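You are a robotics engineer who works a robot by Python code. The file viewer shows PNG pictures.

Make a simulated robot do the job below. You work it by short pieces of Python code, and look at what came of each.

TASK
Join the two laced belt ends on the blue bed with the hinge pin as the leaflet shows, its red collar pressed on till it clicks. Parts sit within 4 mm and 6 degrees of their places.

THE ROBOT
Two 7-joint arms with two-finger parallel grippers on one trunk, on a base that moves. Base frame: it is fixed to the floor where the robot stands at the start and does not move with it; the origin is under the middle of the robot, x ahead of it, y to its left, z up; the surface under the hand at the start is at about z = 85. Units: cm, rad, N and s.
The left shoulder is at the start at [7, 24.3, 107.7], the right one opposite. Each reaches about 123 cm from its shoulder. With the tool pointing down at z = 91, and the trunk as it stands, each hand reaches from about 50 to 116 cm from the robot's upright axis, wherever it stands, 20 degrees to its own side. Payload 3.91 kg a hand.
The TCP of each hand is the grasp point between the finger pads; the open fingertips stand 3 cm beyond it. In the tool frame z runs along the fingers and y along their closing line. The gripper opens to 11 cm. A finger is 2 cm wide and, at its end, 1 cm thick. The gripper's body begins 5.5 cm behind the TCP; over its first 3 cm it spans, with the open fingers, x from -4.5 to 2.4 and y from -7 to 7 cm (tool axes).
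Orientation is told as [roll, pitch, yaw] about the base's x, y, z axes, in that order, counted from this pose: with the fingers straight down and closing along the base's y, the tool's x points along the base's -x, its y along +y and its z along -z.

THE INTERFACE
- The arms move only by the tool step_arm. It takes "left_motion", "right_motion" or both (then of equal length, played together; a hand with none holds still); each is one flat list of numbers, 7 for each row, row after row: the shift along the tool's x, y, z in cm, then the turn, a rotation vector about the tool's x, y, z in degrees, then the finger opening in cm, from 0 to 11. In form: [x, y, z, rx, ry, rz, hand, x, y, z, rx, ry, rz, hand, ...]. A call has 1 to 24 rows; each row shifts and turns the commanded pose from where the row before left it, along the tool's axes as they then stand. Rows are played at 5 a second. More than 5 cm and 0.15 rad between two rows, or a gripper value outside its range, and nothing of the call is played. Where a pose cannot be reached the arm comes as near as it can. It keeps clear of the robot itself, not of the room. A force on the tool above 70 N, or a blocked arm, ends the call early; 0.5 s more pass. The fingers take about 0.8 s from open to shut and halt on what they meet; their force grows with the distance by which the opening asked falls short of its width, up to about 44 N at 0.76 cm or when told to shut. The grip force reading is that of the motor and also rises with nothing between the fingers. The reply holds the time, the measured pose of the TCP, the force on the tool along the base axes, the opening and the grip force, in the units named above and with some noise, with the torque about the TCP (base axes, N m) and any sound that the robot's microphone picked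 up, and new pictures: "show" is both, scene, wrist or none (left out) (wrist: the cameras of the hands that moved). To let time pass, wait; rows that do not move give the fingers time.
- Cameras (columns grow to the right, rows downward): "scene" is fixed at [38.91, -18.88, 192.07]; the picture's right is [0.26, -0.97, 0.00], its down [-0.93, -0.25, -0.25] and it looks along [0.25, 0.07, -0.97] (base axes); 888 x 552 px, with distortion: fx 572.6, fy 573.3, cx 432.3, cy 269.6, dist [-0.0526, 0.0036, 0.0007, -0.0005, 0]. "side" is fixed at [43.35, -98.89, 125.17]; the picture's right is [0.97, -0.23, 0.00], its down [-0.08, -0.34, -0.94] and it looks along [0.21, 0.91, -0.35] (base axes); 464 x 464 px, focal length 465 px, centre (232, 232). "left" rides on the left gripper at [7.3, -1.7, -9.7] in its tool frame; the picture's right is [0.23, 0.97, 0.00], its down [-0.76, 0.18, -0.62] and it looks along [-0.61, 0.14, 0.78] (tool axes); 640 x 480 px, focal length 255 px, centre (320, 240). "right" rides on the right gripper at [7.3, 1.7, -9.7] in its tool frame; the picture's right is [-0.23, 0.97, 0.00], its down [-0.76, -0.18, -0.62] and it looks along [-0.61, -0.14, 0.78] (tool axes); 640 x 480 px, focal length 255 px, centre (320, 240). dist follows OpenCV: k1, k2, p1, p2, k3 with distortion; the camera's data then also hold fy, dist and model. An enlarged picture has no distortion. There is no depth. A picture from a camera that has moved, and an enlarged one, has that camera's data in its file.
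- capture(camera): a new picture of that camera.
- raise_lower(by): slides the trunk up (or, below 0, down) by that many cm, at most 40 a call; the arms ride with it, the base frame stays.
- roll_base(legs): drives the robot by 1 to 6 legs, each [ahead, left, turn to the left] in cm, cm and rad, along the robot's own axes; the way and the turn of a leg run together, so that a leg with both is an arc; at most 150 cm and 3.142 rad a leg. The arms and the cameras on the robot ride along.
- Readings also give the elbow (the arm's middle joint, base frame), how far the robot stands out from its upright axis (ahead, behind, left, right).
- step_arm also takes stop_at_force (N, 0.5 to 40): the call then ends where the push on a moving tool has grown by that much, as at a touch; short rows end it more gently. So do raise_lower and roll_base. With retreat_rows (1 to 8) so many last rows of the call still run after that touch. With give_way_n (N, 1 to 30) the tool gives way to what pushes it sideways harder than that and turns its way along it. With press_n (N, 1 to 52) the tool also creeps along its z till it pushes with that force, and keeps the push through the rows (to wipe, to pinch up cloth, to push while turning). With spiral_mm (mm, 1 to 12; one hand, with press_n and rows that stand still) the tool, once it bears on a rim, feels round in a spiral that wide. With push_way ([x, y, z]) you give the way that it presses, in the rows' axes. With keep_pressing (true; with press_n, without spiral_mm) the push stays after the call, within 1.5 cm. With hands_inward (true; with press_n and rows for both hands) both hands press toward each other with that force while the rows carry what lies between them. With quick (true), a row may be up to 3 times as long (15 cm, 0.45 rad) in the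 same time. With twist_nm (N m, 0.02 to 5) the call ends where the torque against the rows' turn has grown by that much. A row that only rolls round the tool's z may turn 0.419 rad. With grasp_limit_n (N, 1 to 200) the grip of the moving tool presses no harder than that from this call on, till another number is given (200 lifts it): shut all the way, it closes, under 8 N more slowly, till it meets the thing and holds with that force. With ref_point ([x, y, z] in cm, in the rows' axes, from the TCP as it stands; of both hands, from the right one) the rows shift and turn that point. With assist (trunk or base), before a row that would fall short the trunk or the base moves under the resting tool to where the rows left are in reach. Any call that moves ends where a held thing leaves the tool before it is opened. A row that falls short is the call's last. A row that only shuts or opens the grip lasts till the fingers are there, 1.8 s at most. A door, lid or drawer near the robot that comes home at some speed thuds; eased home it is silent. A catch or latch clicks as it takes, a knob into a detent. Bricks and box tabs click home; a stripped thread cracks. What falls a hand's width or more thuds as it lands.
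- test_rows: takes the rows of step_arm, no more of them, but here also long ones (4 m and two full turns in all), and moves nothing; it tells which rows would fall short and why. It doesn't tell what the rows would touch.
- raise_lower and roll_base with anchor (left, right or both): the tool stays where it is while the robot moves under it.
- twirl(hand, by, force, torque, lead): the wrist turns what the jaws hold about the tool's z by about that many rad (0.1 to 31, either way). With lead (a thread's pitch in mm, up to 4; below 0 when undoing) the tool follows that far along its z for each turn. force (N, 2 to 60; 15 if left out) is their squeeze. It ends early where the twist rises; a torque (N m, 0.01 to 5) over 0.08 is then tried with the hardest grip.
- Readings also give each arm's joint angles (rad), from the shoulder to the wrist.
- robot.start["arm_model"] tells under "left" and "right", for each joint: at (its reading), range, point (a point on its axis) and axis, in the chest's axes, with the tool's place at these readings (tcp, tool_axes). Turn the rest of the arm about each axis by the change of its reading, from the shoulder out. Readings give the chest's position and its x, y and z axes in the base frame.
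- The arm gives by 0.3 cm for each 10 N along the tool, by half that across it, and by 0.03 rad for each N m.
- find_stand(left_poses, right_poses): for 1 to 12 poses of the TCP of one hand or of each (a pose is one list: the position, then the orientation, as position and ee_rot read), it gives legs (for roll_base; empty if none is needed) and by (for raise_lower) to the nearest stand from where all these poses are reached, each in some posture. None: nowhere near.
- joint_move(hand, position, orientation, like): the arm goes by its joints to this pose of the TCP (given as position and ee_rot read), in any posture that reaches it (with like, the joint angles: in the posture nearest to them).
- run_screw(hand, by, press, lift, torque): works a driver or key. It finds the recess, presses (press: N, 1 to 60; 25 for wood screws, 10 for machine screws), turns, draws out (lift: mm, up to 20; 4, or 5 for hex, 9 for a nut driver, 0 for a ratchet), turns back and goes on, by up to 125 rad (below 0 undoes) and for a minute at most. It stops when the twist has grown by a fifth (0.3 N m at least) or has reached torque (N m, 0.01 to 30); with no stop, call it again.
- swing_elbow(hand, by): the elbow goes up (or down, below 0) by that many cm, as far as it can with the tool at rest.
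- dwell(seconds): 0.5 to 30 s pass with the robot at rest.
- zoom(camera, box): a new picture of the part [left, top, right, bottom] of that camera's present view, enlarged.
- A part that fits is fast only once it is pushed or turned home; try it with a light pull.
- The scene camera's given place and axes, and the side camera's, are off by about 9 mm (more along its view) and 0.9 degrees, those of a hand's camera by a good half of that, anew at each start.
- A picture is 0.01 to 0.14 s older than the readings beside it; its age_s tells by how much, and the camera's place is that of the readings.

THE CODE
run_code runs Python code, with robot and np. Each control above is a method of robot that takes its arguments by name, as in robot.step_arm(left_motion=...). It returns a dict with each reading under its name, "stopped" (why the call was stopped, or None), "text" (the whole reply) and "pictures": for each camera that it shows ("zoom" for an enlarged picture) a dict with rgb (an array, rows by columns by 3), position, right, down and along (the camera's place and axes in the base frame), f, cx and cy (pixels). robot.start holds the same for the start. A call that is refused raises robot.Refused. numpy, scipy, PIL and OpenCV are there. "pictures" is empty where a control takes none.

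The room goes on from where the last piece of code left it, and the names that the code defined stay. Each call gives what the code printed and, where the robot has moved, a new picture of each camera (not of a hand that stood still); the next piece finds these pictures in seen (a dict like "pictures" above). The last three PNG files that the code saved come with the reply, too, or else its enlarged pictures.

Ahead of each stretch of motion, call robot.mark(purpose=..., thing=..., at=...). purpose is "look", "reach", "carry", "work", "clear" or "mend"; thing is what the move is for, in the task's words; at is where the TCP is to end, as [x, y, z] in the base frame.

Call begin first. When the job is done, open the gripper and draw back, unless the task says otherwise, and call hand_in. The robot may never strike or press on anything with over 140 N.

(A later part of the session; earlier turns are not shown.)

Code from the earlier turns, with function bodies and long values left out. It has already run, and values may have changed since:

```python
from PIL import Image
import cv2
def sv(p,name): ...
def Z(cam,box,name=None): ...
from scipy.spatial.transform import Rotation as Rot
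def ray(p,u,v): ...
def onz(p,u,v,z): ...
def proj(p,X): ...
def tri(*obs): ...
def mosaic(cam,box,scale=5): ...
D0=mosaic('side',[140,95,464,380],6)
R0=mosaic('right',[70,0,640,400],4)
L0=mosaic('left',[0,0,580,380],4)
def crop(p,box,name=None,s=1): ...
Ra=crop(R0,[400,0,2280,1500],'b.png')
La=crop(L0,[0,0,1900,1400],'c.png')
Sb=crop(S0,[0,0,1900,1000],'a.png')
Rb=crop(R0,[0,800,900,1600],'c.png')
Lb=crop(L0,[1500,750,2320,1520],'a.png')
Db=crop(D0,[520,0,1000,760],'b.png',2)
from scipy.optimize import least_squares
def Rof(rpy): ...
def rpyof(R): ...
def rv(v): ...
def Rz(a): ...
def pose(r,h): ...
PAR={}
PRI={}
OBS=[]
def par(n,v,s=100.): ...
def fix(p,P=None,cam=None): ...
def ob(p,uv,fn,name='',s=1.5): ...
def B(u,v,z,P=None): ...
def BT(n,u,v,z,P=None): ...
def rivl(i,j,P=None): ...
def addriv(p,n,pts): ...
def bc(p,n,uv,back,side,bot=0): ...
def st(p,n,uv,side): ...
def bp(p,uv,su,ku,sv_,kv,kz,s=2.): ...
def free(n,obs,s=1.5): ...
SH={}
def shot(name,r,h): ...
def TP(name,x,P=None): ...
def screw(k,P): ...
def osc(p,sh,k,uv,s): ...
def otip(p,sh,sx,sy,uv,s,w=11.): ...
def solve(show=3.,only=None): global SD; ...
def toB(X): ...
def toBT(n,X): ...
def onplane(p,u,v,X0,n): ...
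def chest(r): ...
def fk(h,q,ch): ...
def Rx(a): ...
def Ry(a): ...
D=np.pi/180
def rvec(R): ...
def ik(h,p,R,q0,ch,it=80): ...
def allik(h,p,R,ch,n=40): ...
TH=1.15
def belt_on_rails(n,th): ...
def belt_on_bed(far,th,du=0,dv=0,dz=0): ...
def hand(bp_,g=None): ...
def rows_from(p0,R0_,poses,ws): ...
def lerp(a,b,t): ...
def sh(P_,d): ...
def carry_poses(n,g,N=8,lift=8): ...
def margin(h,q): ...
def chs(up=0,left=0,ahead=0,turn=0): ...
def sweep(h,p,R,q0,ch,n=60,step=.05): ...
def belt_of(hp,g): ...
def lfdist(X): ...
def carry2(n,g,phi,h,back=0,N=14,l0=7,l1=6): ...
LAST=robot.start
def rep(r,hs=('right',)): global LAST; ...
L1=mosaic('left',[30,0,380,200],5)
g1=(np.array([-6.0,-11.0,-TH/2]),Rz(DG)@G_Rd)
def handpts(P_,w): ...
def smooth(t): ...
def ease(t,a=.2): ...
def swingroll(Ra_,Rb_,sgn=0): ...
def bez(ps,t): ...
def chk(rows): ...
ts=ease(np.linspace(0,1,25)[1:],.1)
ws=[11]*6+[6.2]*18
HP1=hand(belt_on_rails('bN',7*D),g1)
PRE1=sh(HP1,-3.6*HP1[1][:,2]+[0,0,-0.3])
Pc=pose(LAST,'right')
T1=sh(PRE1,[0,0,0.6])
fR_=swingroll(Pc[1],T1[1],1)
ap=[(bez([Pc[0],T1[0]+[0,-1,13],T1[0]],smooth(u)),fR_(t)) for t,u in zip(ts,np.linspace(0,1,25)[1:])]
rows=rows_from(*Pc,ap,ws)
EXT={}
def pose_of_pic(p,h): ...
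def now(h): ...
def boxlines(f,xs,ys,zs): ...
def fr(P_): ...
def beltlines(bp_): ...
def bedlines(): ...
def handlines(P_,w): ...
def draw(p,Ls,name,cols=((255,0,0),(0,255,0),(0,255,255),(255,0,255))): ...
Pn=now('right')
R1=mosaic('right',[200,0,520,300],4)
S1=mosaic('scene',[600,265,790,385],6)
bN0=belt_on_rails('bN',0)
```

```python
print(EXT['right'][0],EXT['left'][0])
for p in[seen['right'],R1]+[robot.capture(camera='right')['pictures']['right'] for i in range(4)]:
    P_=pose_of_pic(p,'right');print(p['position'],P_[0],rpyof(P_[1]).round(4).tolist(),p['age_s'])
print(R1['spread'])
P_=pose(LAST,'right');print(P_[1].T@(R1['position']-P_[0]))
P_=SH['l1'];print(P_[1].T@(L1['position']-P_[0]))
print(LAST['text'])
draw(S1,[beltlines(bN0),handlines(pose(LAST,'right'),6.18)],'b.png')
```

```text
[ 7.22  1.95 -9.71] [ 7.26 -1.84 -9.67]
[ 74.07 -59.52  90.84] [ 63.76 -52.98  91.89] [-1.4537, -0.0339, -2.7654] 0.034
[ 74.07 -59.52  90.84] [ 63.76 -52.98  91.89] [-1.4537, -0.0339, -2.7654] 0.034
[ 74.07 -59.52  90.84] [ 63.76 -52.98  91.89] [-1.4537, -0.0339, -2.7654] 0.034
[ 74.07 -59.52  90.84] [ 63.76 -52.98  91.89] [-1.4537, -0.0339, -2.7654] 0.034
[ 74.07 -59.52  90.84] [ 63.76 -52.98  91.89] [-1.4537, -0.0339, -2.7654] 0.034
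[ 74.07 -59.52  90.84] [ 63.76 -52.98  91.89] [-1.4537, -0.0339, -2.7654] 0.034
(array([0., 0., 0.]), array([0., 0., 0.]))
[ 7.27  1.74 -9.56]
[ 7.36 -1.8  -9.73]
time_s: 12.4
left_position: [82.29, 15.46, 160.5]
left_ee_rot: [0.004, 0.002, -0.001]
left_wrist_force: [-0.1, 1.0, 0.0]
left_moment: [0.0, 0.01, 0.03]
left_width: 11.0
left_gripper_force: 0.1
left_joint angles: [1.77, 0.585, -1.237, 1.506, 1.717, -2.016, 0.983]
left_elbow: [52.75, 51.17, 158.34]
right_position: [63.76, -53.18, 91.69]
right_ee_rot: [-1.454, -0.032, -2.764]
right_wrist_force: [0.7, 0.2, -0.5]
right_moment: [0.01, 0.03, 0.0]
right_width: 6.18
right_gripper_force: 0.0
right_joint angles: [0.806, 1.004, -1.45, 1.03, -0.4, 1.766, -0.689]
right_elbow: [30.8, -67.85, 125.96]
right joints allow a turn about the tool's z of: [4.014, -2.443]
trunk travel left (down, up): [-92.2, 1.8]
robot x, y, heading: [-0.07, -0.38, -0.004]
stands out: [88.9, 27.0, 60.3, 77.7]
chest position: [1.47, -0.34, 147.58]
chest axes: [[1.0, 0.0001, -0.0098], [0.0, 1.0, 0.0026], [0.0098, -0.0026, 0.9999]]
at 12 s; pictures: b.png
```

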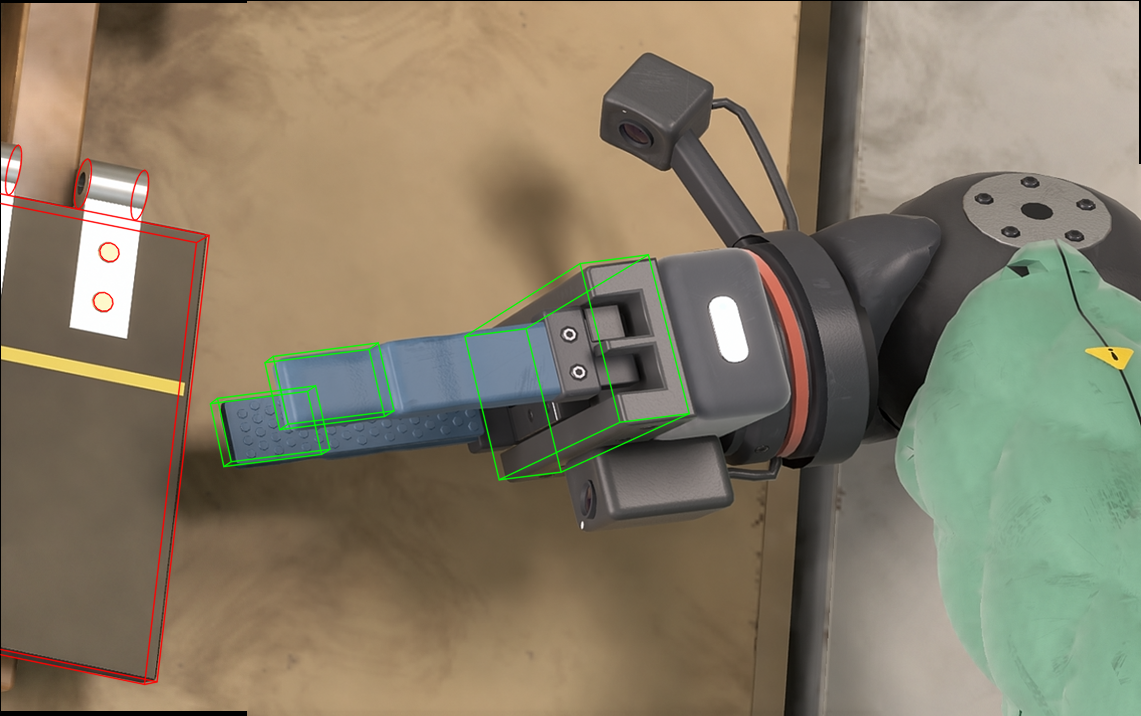

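```python
print(EXT['right'][1].T.round(4).tolist());print(EXT['left'][1].T.round(4).tolist())
A=np.stack([R1['right'],R1['down'],R1['along']],1);print((pose(LAST,'right')[1].T@A).T.round(4).tolist())
az=np.mean([np.arctan2(-EXT['right'][1][0,0],EXT['right'][1][1,0]),np.arctan2(EXT['left'][1][0,0],EXT['left'][1][1,0])]);el=np.mean([np.arccos(EXT[h][1][2,2]) for h in EXT])
print(az/D,el/D)
for h,s in(('right',1),('left',-1)):
    a=s*az;rt=np.array([-np.sin(a),np.cos(a),0]);al=np.array([-np.sin(el)*np.cos(a),-np.sin(el)*np.sin(a),np.cos(el)])
    EXT[h]=(np.array([7.3,1.7*s,-9.7]),np.stack([rt,np.cross(al,rt),al],1))
    par('e_'+h[0],np.zeros(6),[.03]*3+[.003]*3)
def shot(name,p,h):
    SH[name]=pose_of_pic(p,h);par(name,np.zeros(6),[.015]*3+[.0004]*3);p['shot']=name
def TP(name,x,P=None):
    P=P or PAR;p,R=SH[name];d=P[name];e=P['e_'+name[0]];return p+d[:3]+rv(d[3:])@R@(e[:3]+rv(e[3:])@np.array(x,float))
shot('r0',R0,'right');shot('l0',L0,'left');shot('l1',L1,'left');shot('r1',R1,'right')
for p in(Ra,Rb): p['shot']='r0'
for p in(La,Lb): p['shot']='l0'
def addriv(p,n,pts,s=1.):
    for k,uv in enumerate(pts):
        if uv: ob(p,uv,lambda P,k=k:BT(n,*rivl(k//2,k%2,P),P),f'{n}riv{k}',s)
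addriv(R1,'bN',[None,None,(380,55),None,(421,69),(408,112),(469,152),(446,183),(534,266),(491,275),(554,400),None][:0])
for uv,i,j in[((534,266),4,0),((554,400),4,1),((469,152),3,0),((491,275),3,1),((421,69),2,0),((446,183),2,1)]:
    ob(R1,uv,lambda P,i=i,j=j:BT('bN',*rivl(i,j,P),P),f'r1riv{i}{j}',2.5)
for uv,b,t in[((596,262),0,0),((716,222),0,1),((675,1007),1,0),((731,991),1,1)]:
    ob(R1,uv,lambda P,b=b,t=t:BT('bN',-P['bl']*b,-P['bw'],-t*P['bt'],P),f'r1c{b}{t}',3 if b else 8)
ob(R1,(633,658),lambda P:BT('bN',P['str'][0],-P['str'][1],0.02,P),'r1str',4)
par('hs',[2.3,5.55,-7.45,-5.55],.2)
def oh(p,s_,sx,sy,k,uv,s): ob(p,uv,lambda P:TP(s_,[sx*P['hs'][0],sy*P['hs'][1],P['hs'][2+k]],P),f'{s_}hs{sx}{sy}{k}',s)
oh(S1,'r1',1,-1,0,(655,258),2.5);oh(S1,'r1',1,-1,1,(587,268),2.5);oh(S1,'r1',-1,-1,1,(624,424),2.5);oh(S1,'r1',-1,-1,0,(694,416),2.5);oh(S1,'r1',-1,1,1,(505,483),2.5)
oh(Db,'r0',1,-1,1,(345,553),4);oh(Db,'r0',1,-1,0,(348,333),4);oh(Db,'r0',1,1,1,(63,380),4);oh(Db,'r0',1,1,0,(65,199),4);oh(Db,'r0',-1,-1,0,(831,320),4);oh(Db,'r0',-1,-1,1,(819,538),4)
oh(Sb,'l0',1,-1,1,(620,306),2.5)
solve()
for n in('bed','zp','bN','bF','zb','bt','bw','bl','wi','L','hw','collar','spot','c_left','c_right','c_scene','c_side','e_r','e_l','r0','r1','l0','l1','tip','hs','pinhead','pintip'): print(n,PAR[n].round(4).tolist())
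```

```text
[[-0.2265, 0.974, -0.0012], [-0.7609, -0.1778, -0.624], [-0.608, -0.1404, 0.7814]]
[[0.2279, 0.9737, 0.0015], [-0.7608, 0.179, -0.6238], [-0.6077, 0.1411, 0.7815]]
[[-0.2285, 0.9736, -0.0012], [-0.7613, -0.1794, -0.6231], [-0.6069, -0.1414, 0.7821]]
13.133974039911813 38.60405907254693
rms 0.6155015457037708
   left lf9 [-6.12  0.35]
bed [70.9448, -13.2858, 0.0646]
zp [88.8037]
bN [67.709, -38.7364, 0.0629]
bF [89.5753, -37.3079, 0.0616]
zb [89.2816]
bt [1.1396]
bw [9.9232]
bl [13.8637]
wi [10.0534]
L [14.9536]
hw [0.8446]
collar [94.5698, -24.5923, 86.6877]
spot [80.1024, 22.0467, 84.6928]
c_left [0.2009, -0.2204, 1.2358, -0.0031, 0.0003, 0.0007, 0.0064]
c_right [-0.4392, -0.3091, 1.1195, 0.0035, -0.0046, -0.0054, -0.0009]
c_scene [-0.3439, 0.405, 1.7288, 0.0035, 0.0007, -0.0027, 0.0019]
c_side [-0.7669, -0.8726, 0.5326, -0.012, 0.0125, -0.0044, -0.0072]
e_r [0.0138, -0.0567, -0.0174, 0.0048, -0.0006, 0.0021]
e_l [0.0116, 0.0229, 0.0345, 0.002, -0.0009, 0.0012]
r0 [-0.0042, 0.0115, -0.0194, 0.0, -0.0001, 0.0001]
r1 [0.0076, -0.0181, 0.0289, 0.0001, 0.0001, -0.0002]
l0 [-0.0033, 0.0104, -0.0142, 0.0004, 0.0001, 0.0003]
l1 [0.0004, -0.0042, 0.0048, -0.0005, -0.0001, -0.0003]
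tip [0.9769, 5.5261, 3.0499]
hs [2.2779, 5.507, -7.3636, -5.4327]
pinhead [52.7785, 0.5443, 87.5792]
pintip [51.4495, 23.9847, 87.1879]
at 12 s; pictures: none, as the robot has not moved
```

```python
def shot(name,p,h):
    SH[name]=pose_of_pic(p,h);par(name,np.zeros(6),[.1]*3+[.002]*3);p['shot']=name;SHC[name]=np.array(p['position'])
SHC={}
def TP(name,x,P=None):
    P=P or PAR;p,R=SH[name];d=P[name];e=P['e_'+name[0]];c=SHC[name]
    return c+d[:3]+rv(d[3:])@(p-c+R@(e[:3]+rv(e[3:])@np.array(x,float)))
def TPose(name):
    o=TP(name,[0,0,0]);return o,np.stack([TP(name,e)-o for e in np.eye(3)],1)
shot('r0',R0,'right');shot('l0',L0,'left');shot('l1',L1,'left');shot('r1',R1,'right')
PRI['riv'][0][1]=4.0;PRI['riv'][1][1]=.003
solve()
def show(*ns):
    for n in ns: print(n,PAR[n].round(4).tolist())
show('bed','zp','bN','bF','zb','bt','bw','bl','riv','wi','L','pw','hw','collar','spot','c_left','c_right','c_scene','c_side','e_r','e_l','r0','r1','l0','l1','tip','hs','pinhead','pintip')
for n in SH: print(n,TPose(n)[0],rpyof(TPose(n)[1]).round(4).tolist())
```

```text
rms 0.5406361573863663
   left lf9 [-5.65 -0.34]
bed [70.9821, -13.3073, 0.0658]
zp [88.768]
bN [67.7431, -38.8458, 0.0639]
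bF [89.6712, -37.3915, 0.0625]
zb [89.3]
bt [1.1339]
bw [9.9497]
bl [13.8976]
riv [8.9991, 3.9978, -1.1784, -2.7775, 0.1187]
wi [10.0844]
L [15.0042]
pw [7.4601]
hw [0.8498]
collar [94.7014, -24.6187, 86.6613]
spot [80.1289, 22.1584, 84.6001]
c_left [0.19, -0.1463, 1.1185, -0.0045, 0.001, -0.0002, 0.0045]
c_right [-0.417, -0.2416, 1.0256, 0.004, -0.0026, -0.0041, -0.0016]
c_scene [-0.3888, 0.4336, 1.7479, 0.0037, 0.0014, -0.004, -0.001]
c_side [-0.7149, -0.9083, 0.3313, -0.0127, 0.0121, -0.0055, -0.0078]
e_r [-0.0003, -0.0161, -0.0113, 0.0025, 0.0, 0.0015]
e_l [0.0016, 0.0157, 0.0047, 0.0021, -0.0007, 0.0008]
r0 [-0.0121, -0.0729, -0.0768, -0.0042, -0.001, 0.0004]
r1 [0.0496, -0.1429, 0.1576, -0.0024, 0.0004, -0.0011]
l0 [-0.0049, 0.0921, -0.1341, 0.0003, -0.0, 0.0013]
l1 [-0.0062, 0.0991, 0.0508, -0.0005, -0.0004, -0.0011]
tip [0.9794, 5.5449, 2.9709]
hs [2.2837, 5.494, -7.4569, -5.5159]
pinhead [52.7405, 0.543, 87.5212]
pintip [51.382, 24.0581, 87.1035]
r0 [ 59.54 -43.94 111.48] [-0.0056, 0.0006, -0.0015]
l0 [ 82.35  15.48 120.42] [-0.0012, 0.001, 0.0002]
l1 [ 82.31  15.53 160.51] [0.0007, 0.0018, -0.0018]
r1 [ 63.75 -53.19  91.79] [-1.4529, -0.036, -2.7662]
at 12 s; pictures: none, as the robot has not moved
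```

```python
HP1=hand(belt_on_rails('bN',7*D),g1);Pc=TPose('r1')
PRE1=sh(HP1,-3.2*HP1[1][:,2]+[0,0,-0.45])
us=np.linspace(0,1,7)[1:]
ps=[(bez([Pc[0],PRE1[0],PRE1[0]+.6*HP1[1][:,2],HP1[0]],t),lerp(Pc,HP1,t)[1]) for t in ease(us,.3)]
for p in ps: print(toBT('bN',fr(p)(1,3.1,3)),handpts(p,6.2)[:,2].min())
rows=rows_from(*Pc,ps,6.2);chk(rows)
robot.mark(purpose='reach',thing='first belt end',at=[float(x) for x in HP1[0]])
r=rep(robot.step_arm(right_motion=rows,stop_at_force=5))
if not r['stopped']:
    r=rep(robot.step_arm(right_motion=[0,0,0,0,0,0,0]*2))
print(HP1[0],rpyof(HP1[1]).round(3).tolist())
```

```text
[ -4.9  -11.25  -1.17] 86.64214217423904
[ -4.98 -11.02  -1.62] 86.19262223012574
[ -5.16 -10.5   -1.92] 85.8876125432844
[-5.46 -9.61 -2.02] 85.78877485709184
[-5.82 -8.5  -1.98] 85.81767576781706
[-5.98 -8.04 -1.96] 85.84318700856194
rows 6 max step 1.16 cm 0.001 rad
right [62.32, -50.03, 90.75] [-1.457, -0.041, -2.765] F [-0.3, 1.1, 0.4] M [0.0, 0.01, 0.02] w 6.18 gf 0.0 q [0.792, 1.011, -1.47, 1.101, -0.391, 1.7, -0.684] el [30.13, -68.0, 125.68]
t 14.4 chest [1.42, -0.34, 147.71] {"right joints allow a turn about the tool's z of": [4.014, -2.443]}
right [62.39, -50.05, 90.58] [-1.461, -0.036, -2.762] F [1.0, 1.5, 0.0] M [0.27, -0.12, 0.03] w 1.16 gf 44.0 q [0.791, 1.009, -1.468, 1.101, -0.389, 1.702, -0.689] el [29.95, -68.26, 125.56]
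t 15.3 chest [1.47, -0.35, 147.7] {'left_mean force': [-0.16, -0.04, -0.23], 'right_mean force': [0.73, 1.13, -0.71], "right joints allow a turn about the tool's z of": [4.014, -2.443]}
[ 62.44 -50.01  90.8 ] [-1.455, -0.038, -2.766]
at 15 s; pictures: scene, right, side
```

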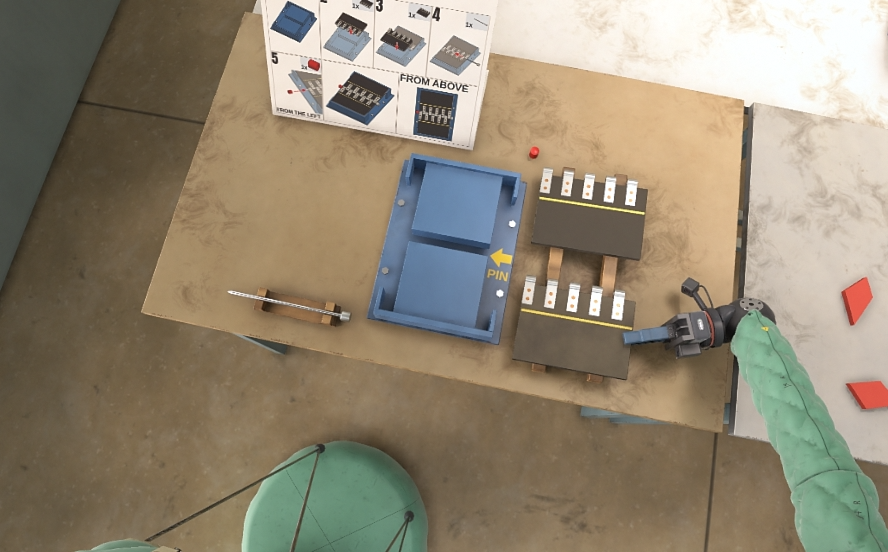

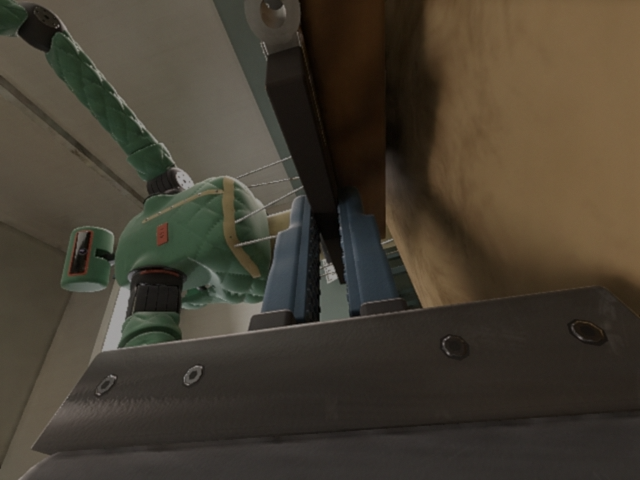

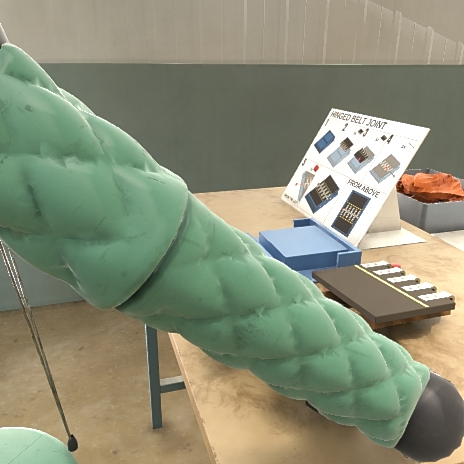

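```python
S2=mosaic('scene',[495,135,720,395],6)
HPg=pose(LAST,'right')
draw(S2,[beltlines(belt_on_rails('bF',0)),beltlines(belt_of(HPg,g1)),handlines(HPg,1.16),boxlines(lambda u,v,z:B(u,v,z),(-20,20),(-21.5,-19),(-3.8,-.6))+boxlines(B,(-20,20),(-31.5,-29),(-3.8,-.6))],'a.png')
D2=mosaic('side',[300,235,464,360],6);draw(D2,[beltlines(belt_on_rails('bF',0))],'b.png')
R2=mosaic('right',[220,0,420,320],4);sv(R2,'c.png')
print(LAST['text'])
```

```text
time_s: 15.3
left_position: [82.27, 15.48, 160.52]
left_ee_rot: [0.004, 0.002, -0.001]
left_wrist_force: [0.3, -0.1, -0.9]
left_mean force: [-0.16, -0.04, -0.23]
left_moment: [-0.03, 0.01, 0.0]
left_width: 11.0
left_gripper_force: 0.1
left_joint angles: [1.77, 0.585, -1.237, 1.508, 1.717, -2.014, 0.983]
left_elbow: [52.58, 51.13, 158.03]
right_position: [62.39, -50.05, 90.58]
right_ee_rot: [-1.461, -0.036, -2.762]
right_wrist_force: [1.0, 1.5, 0.0]
right_mean force: [0.73, 1.13, -0.71]
right_moment: [0.27, -0.12, 0.03]
right_width: 1.16
right_gripper_force: 44.0
right_joint angles: [0.791, 1.009, -1.468, 1.101, -0.389, 1.702, -0.689]
right_elbow: [29.95, -68.26, 125.56]
right joints allow a turn about the tool's z of: [4.014, -2.443]
trunk travel left (down, up): [-92.2, 1.8]
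robot x, y, heading: [-0.07, -0.38, -0.004]
stands out: [88.9, 27.0, 60.3, 76.7]
chest position: [1.47, -0.35, 147.7]
chest axes: [[1.0, 0.0001, -0.01], [-0.0001, 1.0, 0.0026], [0.01, -0.0026, 0.9999]]
at 15 s; pictures: a.png, b.png, c.png
```

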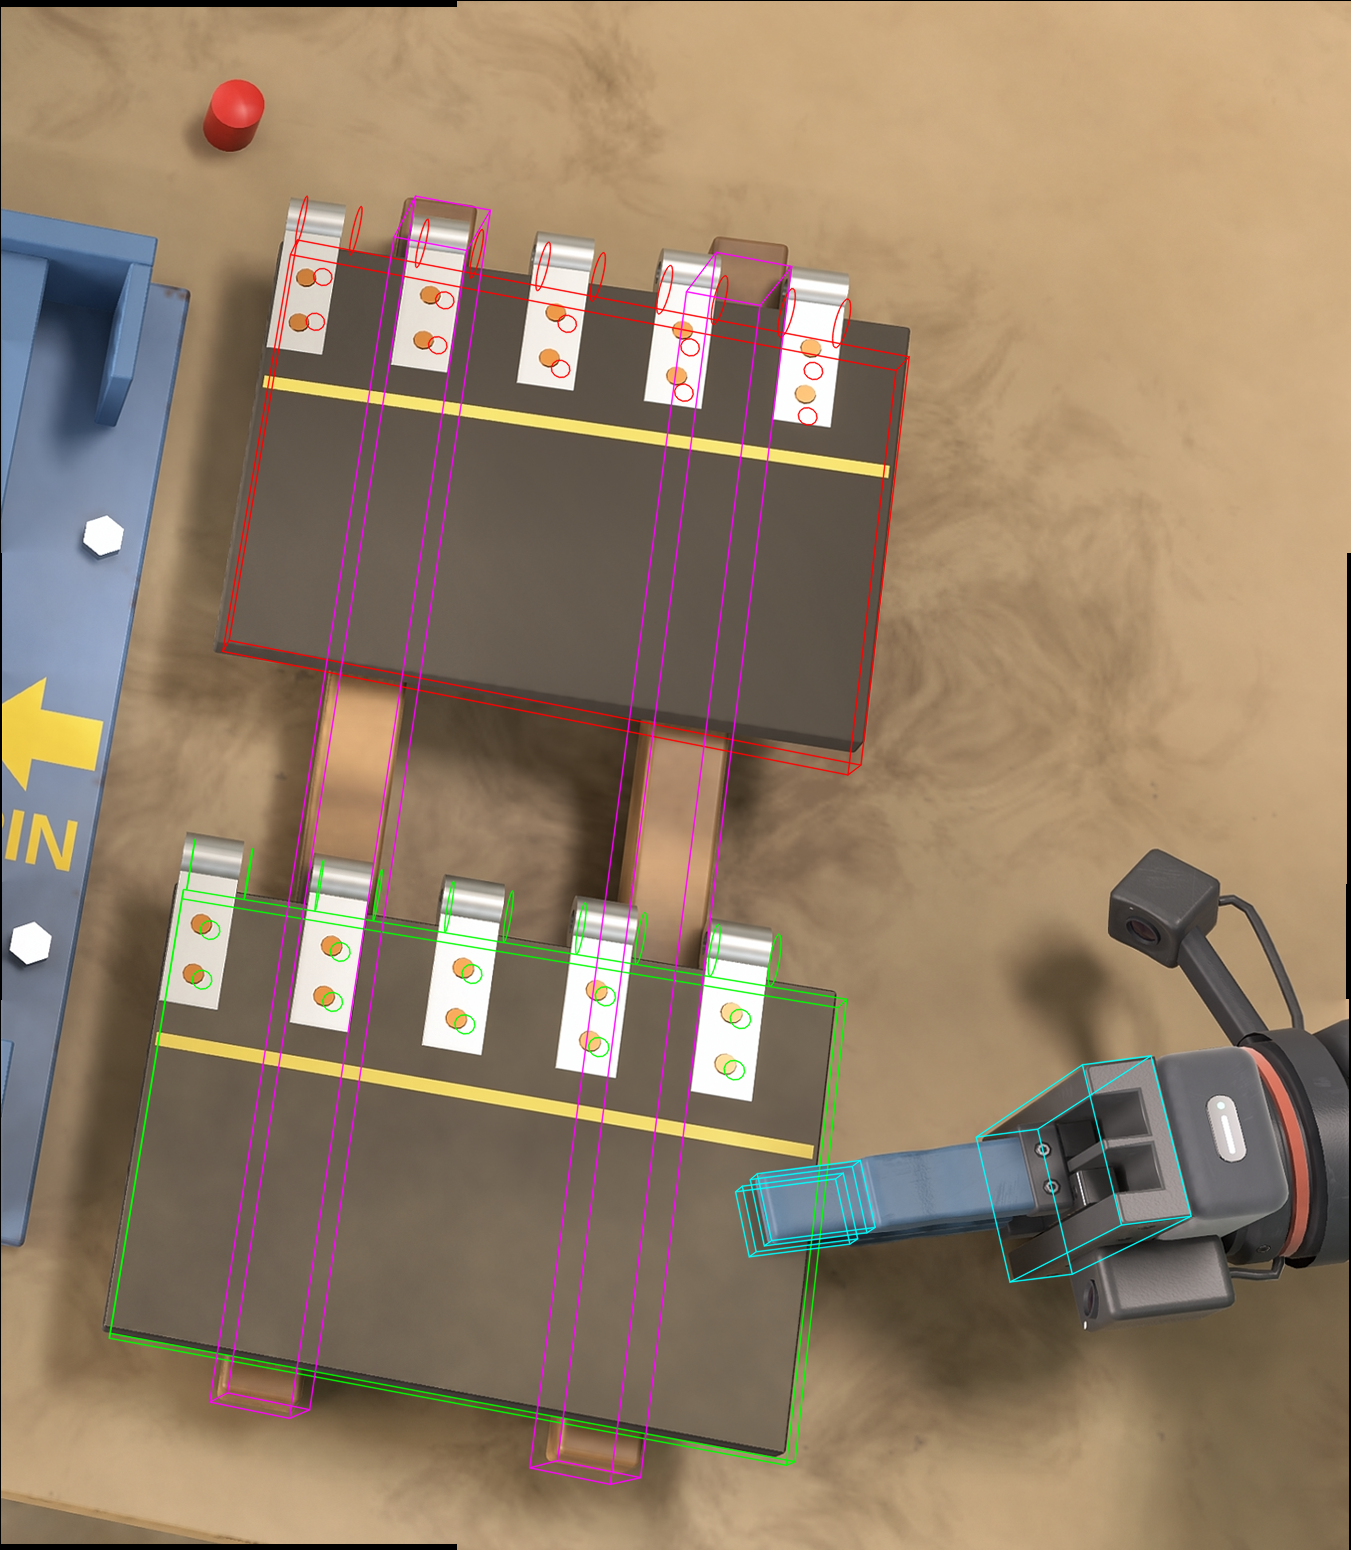

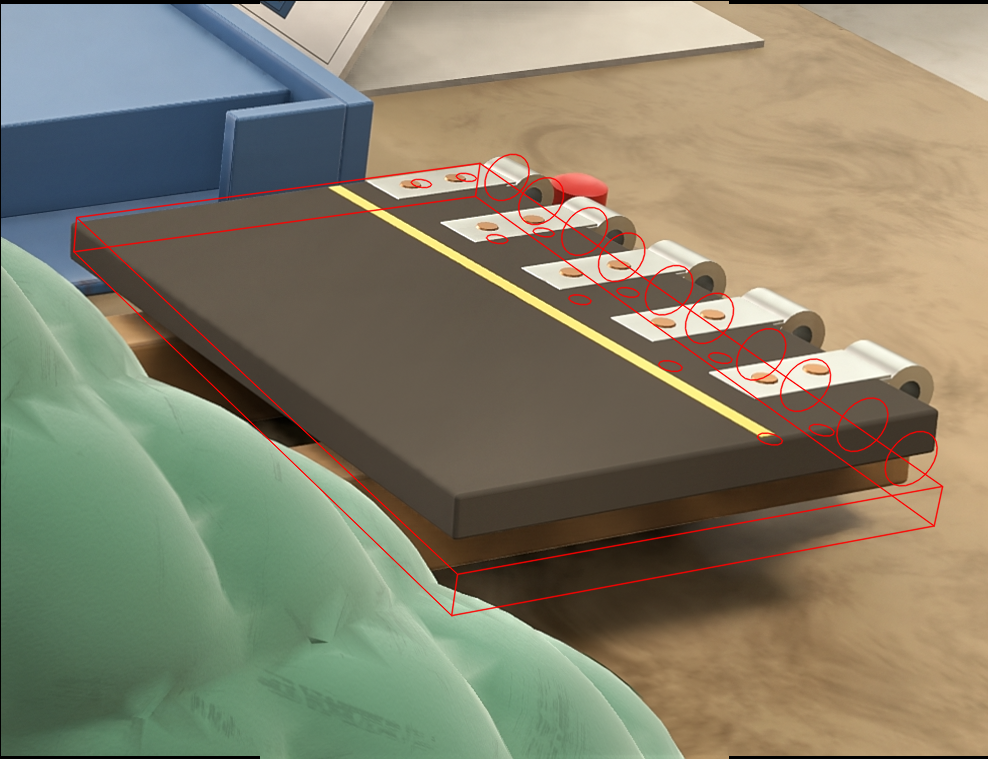

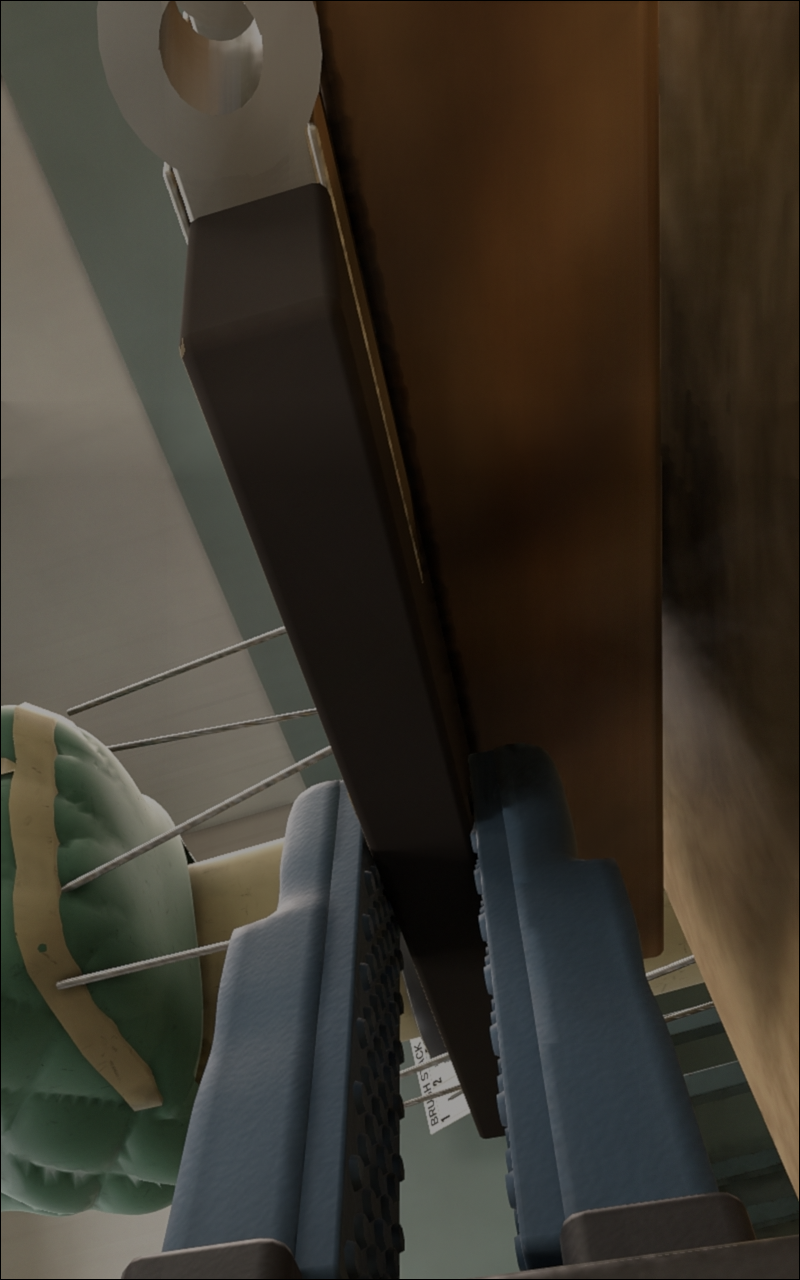

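```python
def bright(p,name,g=.5):
    Image.fromarray((255*(p['rgb']/255.)**g).astype(np.uint8)).save(name)
R2b=mosaic('right',[235,0,400,160],6);bright(R2b,'a.png',.45)
bright(crop(R1,[400,0,950,500],s=2),'b.png',.4)
crop(D0,[780,1050,1420,1560],'c.png',2.5)
def fitbelt(obs,P_0,extra=()):
    def f(x):
        R=P_0[1]@rv(x[3:]);p=P_0[0]+x[:3]
        return np.concatenate([(proj(q,p+R@X)-uv)/s for q,X,uv,s in obs])
    o=least_squares(f,np.zeros(6),loss='soft_l1');x=o.x
    return (P_0[0]+x[:3],P_0[1]@rv(x[3:])),np.sqrt((o.fun**2).mean())
for n in('bN','bF'):
    obs=[(fix(p),toBT(n,fn(PAR)),uv,s) for p,uv,fn,nm,s in OBS if nm.startswith(n)]
    P_,e=fitbelt(obs,belt_on_rails(n,0));print(n,P_[0],Rot.from_matrix(P_[1]).as_euler('xyz')/D,e)
```

```text
bN [ 67.74 -38.85  89.31] [ 0.19 -0.04  3.7 ] 0.42469453502469434
bF [ 89.67 -37.39  89.3 ] [ 0.32 -0.04  3.67] 0.40058226666868096
at 15 s; pictures: a.png, b.png, c.png
```

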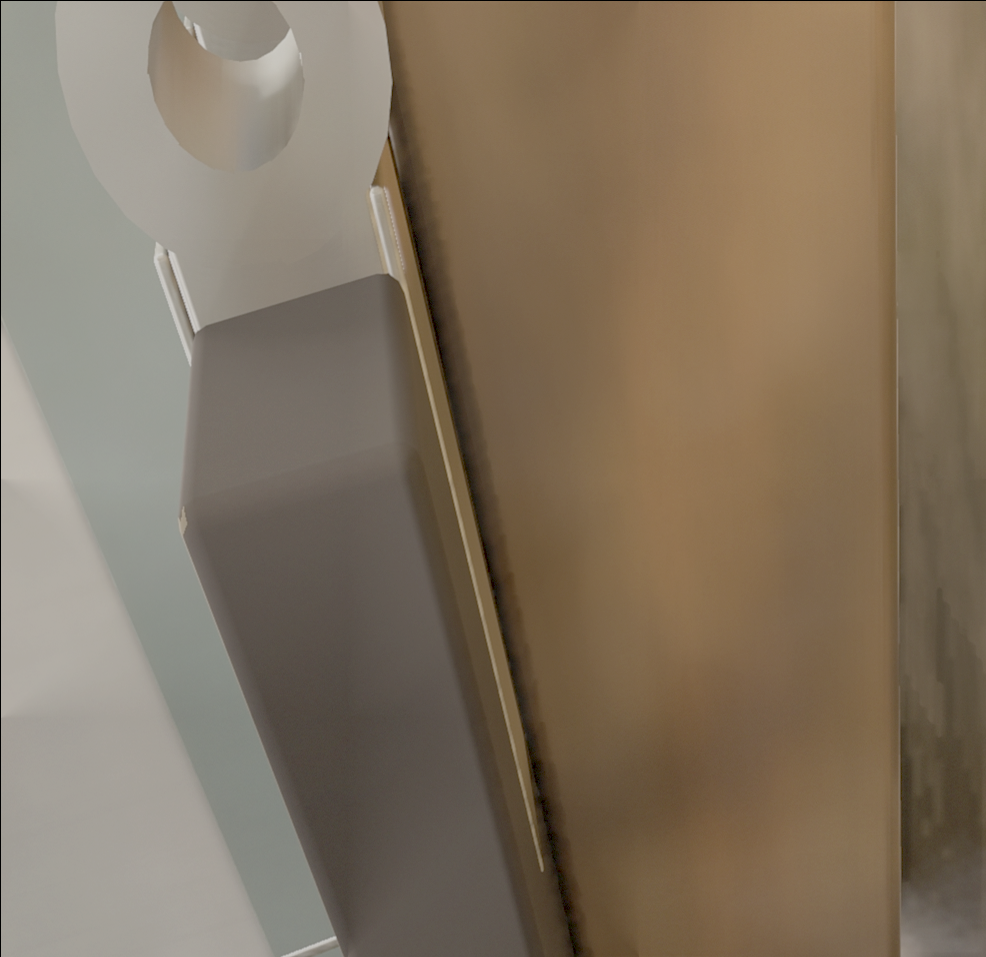

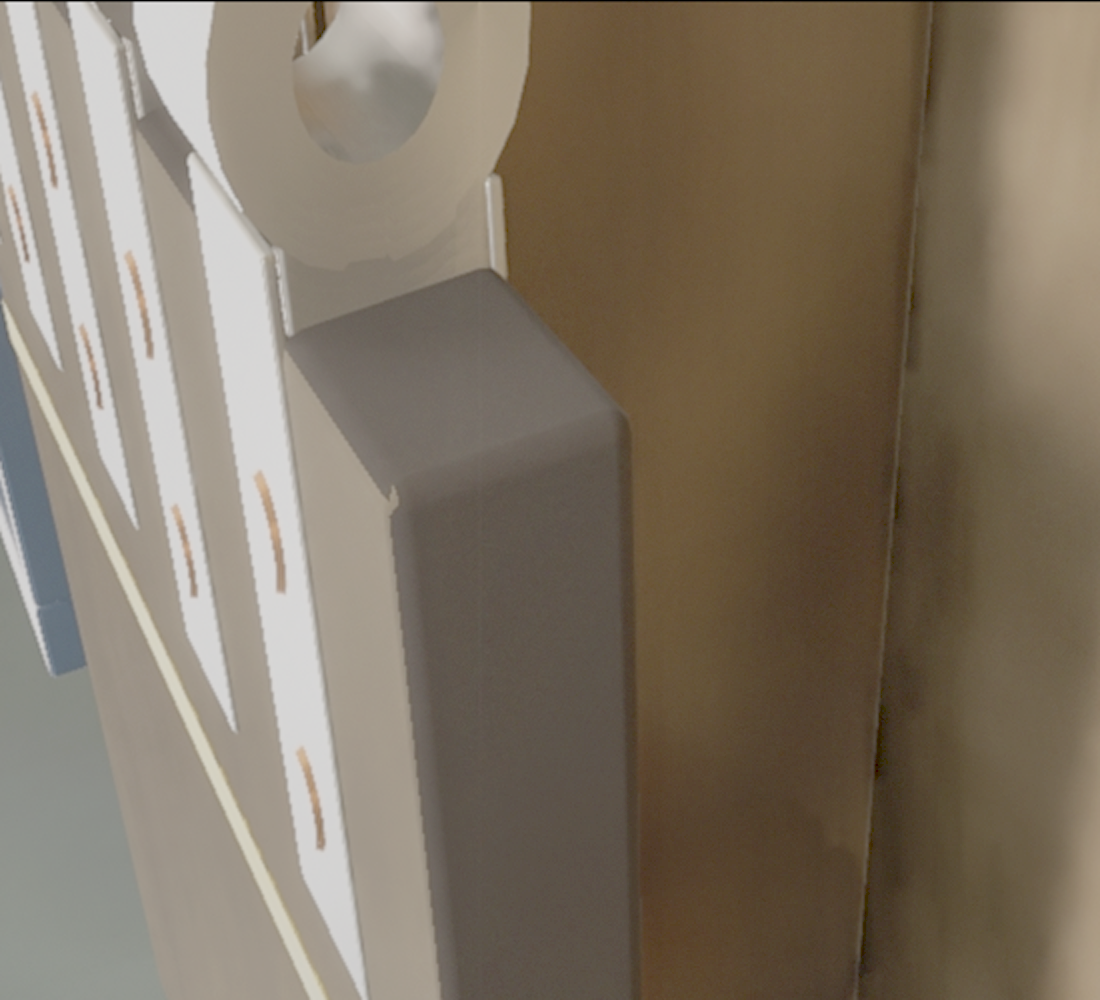

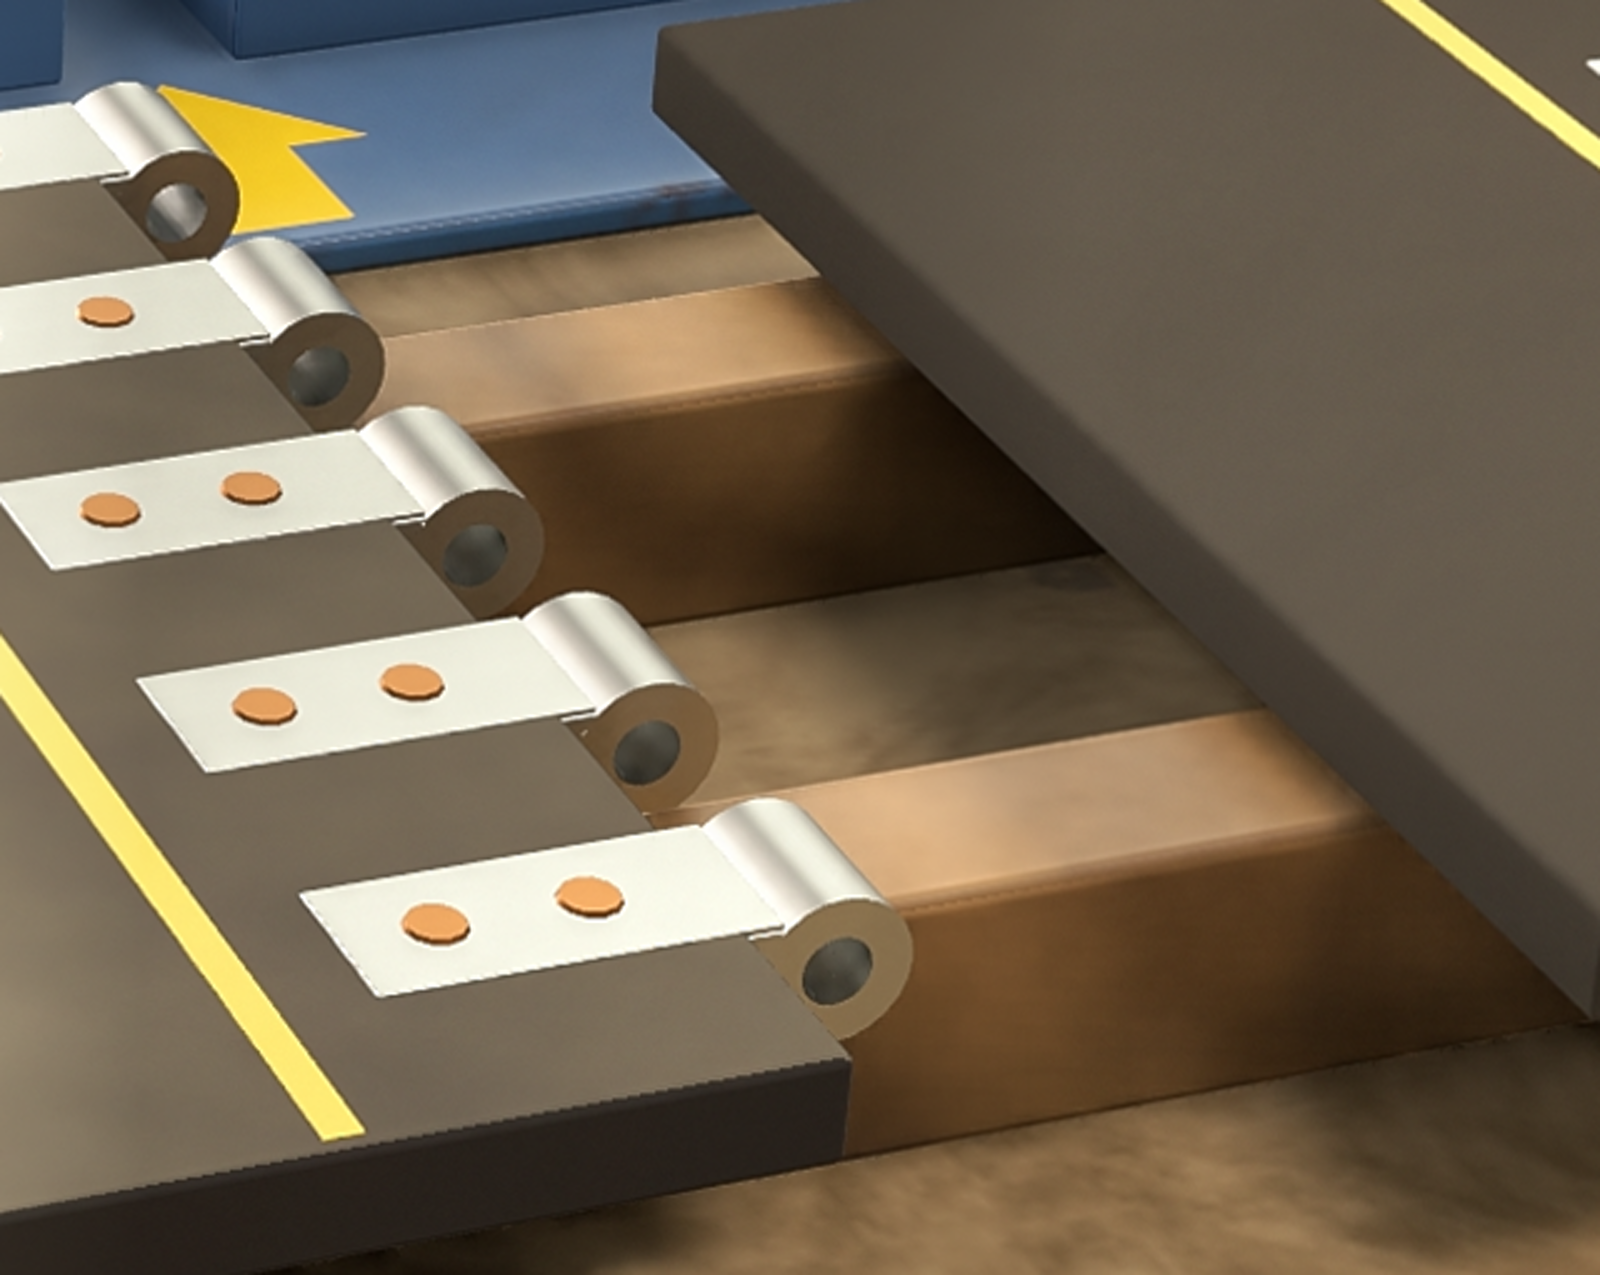

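```python
par('tbN',[0,0],.05);par('tbF',[0,0],.05)
def BT(n,u,v,z,P=None):
    P=P or PAR;b=P[n];t=P['t'+n];return np.array([b[0],b[1],P['zb'][0]])+Rz(b[2])@Ry(t[1])@Rx(t[0])@np.array([float(np.squeeze(u)),float(np.squeeze(v)),float(np.squeeze(z))])
solve()
show('bed','zp','bN','bF','zb','bt','bw','bl','riv','wi','L','pw','hw','hp','collar','spot','c_left','c_right','c_scene','c_side','e_r','e_l','r0','r1','l0','l1','pinhead','pintip')
print(PAR['tbN']/D,PAR['tbF']/D,SD['tbN']/D)
def eul(R): return Rot.from_matrix(R).as_euler('xyz')/D
def rivobs(p,pts,s=1.): q=fix(p);return [(q,rivl(k//2,k%2),np.array(uv,float),s) for k,uv in enumerate(pts) if uv]
oF=rivobs(S2,[(306.5,277.5),(298.5,322),(430.5,295),(423.5,340),(556,312.5),(549,358),(683,330),(676.5,376),(811,348),(805,394)])+rivobs(D2,[(456,178),(410,184),(534,220),(487,226),(620,265),(571,272),(713,314),(663,322),(816,369),(764,377)])
P_,e=fitbelt(oF,belt_on_rails('bF',6*D));print('far',P_[0],eul(P_[1]),e)
oN=rivobs(S2,[(201,924),(193,973),(331.5,945.5),(324,996),(463.5,968),(456,1018.5),(597,990),(590,1041),(731.5,1013),(725.5,1064)])
P_,e=fitbelt(oN,belt_on_rails('bN',6*D));print('near',P_[0],eul(P_[1]),e)
```

```text
rms 0.3884053370189455
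   left lf9 [-6.07  0.39]
bed [70.8899, -13.1513, 0.0665]
zp [88.9525]
bN [67.6885, -38.6921, 0.0665]
bF [89.6184, -37.2133, 0.0671]
zb [89.3274]
bt [1.1126]
bw [9.9523]
bl [13.9059]
riv [9.0036, 3.9985, -1.1717, -2.7702, 0.0737]
wi [10.0866]
L [14.9917]
pw [7.461]
hw [0.8269]
hp [3.3235]
collar [94.5846, -24.4337, 86.7734]
spot [79.9746, 22.2808, 85.0083]
c_left [0.1489, -0.1408, 1.1058, -0.0043, 0.0042, 0.001, 0.0017]
c_right [-0.4421, -0.2554, 1.0107, 0.0044, 0.0004, -0.0036, -0.0014]
c_scene [0.0193, 0.4903, 1.4888, 0.0042, -0.0041, -0.0038, 0.0002]
c_side [-0.6629, -0.3921, -0.2952, -0.0046, 0.0104, -0.0032, -0.0]
e_r [0.0018, -0.0113, -0.0003, 0.0005, 0.0001, 0.0002]
e_l [-0.0005, 0.0093, -0.0036, 0.0004, 0.0002, 0.0006]
r0 [-0.0118, -0.1003, -0.0647, -0.0004, 0.0005, -0.0006]
r1 [0.0247, -0.0193, 0.0621, 0.0005, -0.0002, 0.0]
l0 [-0.0096, 0.1472, 0.0082, 0.0005, 0.0002, 0.0004]
l1 [0.0234, -0.0298, 0.0011, 0.0001, -0.0005, -0.0002]
pinhead [52.6343, 0.6518, 87.8707]
pintip [51.2457, 24.1048, 87.642]
[ 0.82 -0.2 ] [ 0.86 -0.29] [0.1  0.17]
far [ 89.59 -36.7   90.04] [-5.68  0.17  3.92] 0.33461410626121346
near [ 67.64 -38.21  90.12] [-5.64 -0.14  4.08] 0.200345678815319
at 15 s; pictures: none, as the robot has not moved
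```

```python
def rel(h,ds,w,R=None):
    # base-frame shifts -> rows
    R=pose(LAST,h)[1] if R is None else R
    ws=[w]*len(ds) if np.isscalar(w) else w
    return [float(x) for d,wi in zip(ds,ws) for x in list(R.T@np.array(d,float))+[0,0,0,wi]]
robot.mark(purpose='carry',thing='first belt end',at=[62.4,-50.0,91.8])
r=rep(robot.step_arm(right_motion=rel('right',[[0,0,.3]]*4+[[0,0,0]]*3,0)))
print(r['text'])
```

```text
right [62.25, -50.17, 91.9] [-1.437, -0.044, -2.766] F [0.6, 0.0, -6.5] M [-0.62, -0.06, -0.03] w 1.16 gf 43.9 q [0.803, 1.035, -1.466, 1.143, -0.403, 1.676, -0.661] el [29.55, -69.02, 126.62]
t 16.8 chest [1.42, -0.39, 147.71] {'left_mean force': [-0.1, 0.4, 0.17], 'right_mean force': [0.86, 0.52, -6.86], "right joints allow a turn about the tool's z of": [4.014, -2.443]}
time_s: 16.8
left_position: [82.28, 15.5, 160.55]
left_ee_rot: [0.004, 0.002, -0.001]
left_wrist_force: [0.4, 0.5, 0.9]
left_mean force: [-0.1, 0.4, 0.17]
left_moment: [-0.01, -0.01, -0.01]
left_width: 11.0
left_gripper_force: 0.2
left_joint angles: [1.77, 0.586, -1.237, 1.51, 1.717, -2.014, 0.983]
left_elbow: [52.58, 51.13, 158.03]
right_position: [62.25, -50.17, 91.9]
right_ee_rot: [-1.437, -0.044, -2.766]
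right_wrist_force: [0.6, 0.0, -6.5]
right_mean force: [0.86, 0.52, -6.86]
right_moment: [-0.62, -0.06, -0.03]
right_width: 1.16
right_gripper_force: 43.9
right_joint angles: [0.803, 1.035, -1.466, 1.143, -0.403, 1.676, -0.661]
right_elbow: [29.55, -69.02, 126.62]
right joints allow a turn about the tool's z of: [4.014, -2.443]
trunk travel left (down, up): [-92.2, 1.8]
robot x, y, heading: [-0.07, -0.38, -0.004]
stands out: [88.8, 27.0, 60.3, 77.3]
chest position: [1.42, -0.39, 147.71]
chest axes: [[1.0, -0.0002, -0.0097], [0.0002, 1.0, 0.0028], [0.0097, -0.0028, 0.9999]]
at 17 s; pictures: scene, right, side
```

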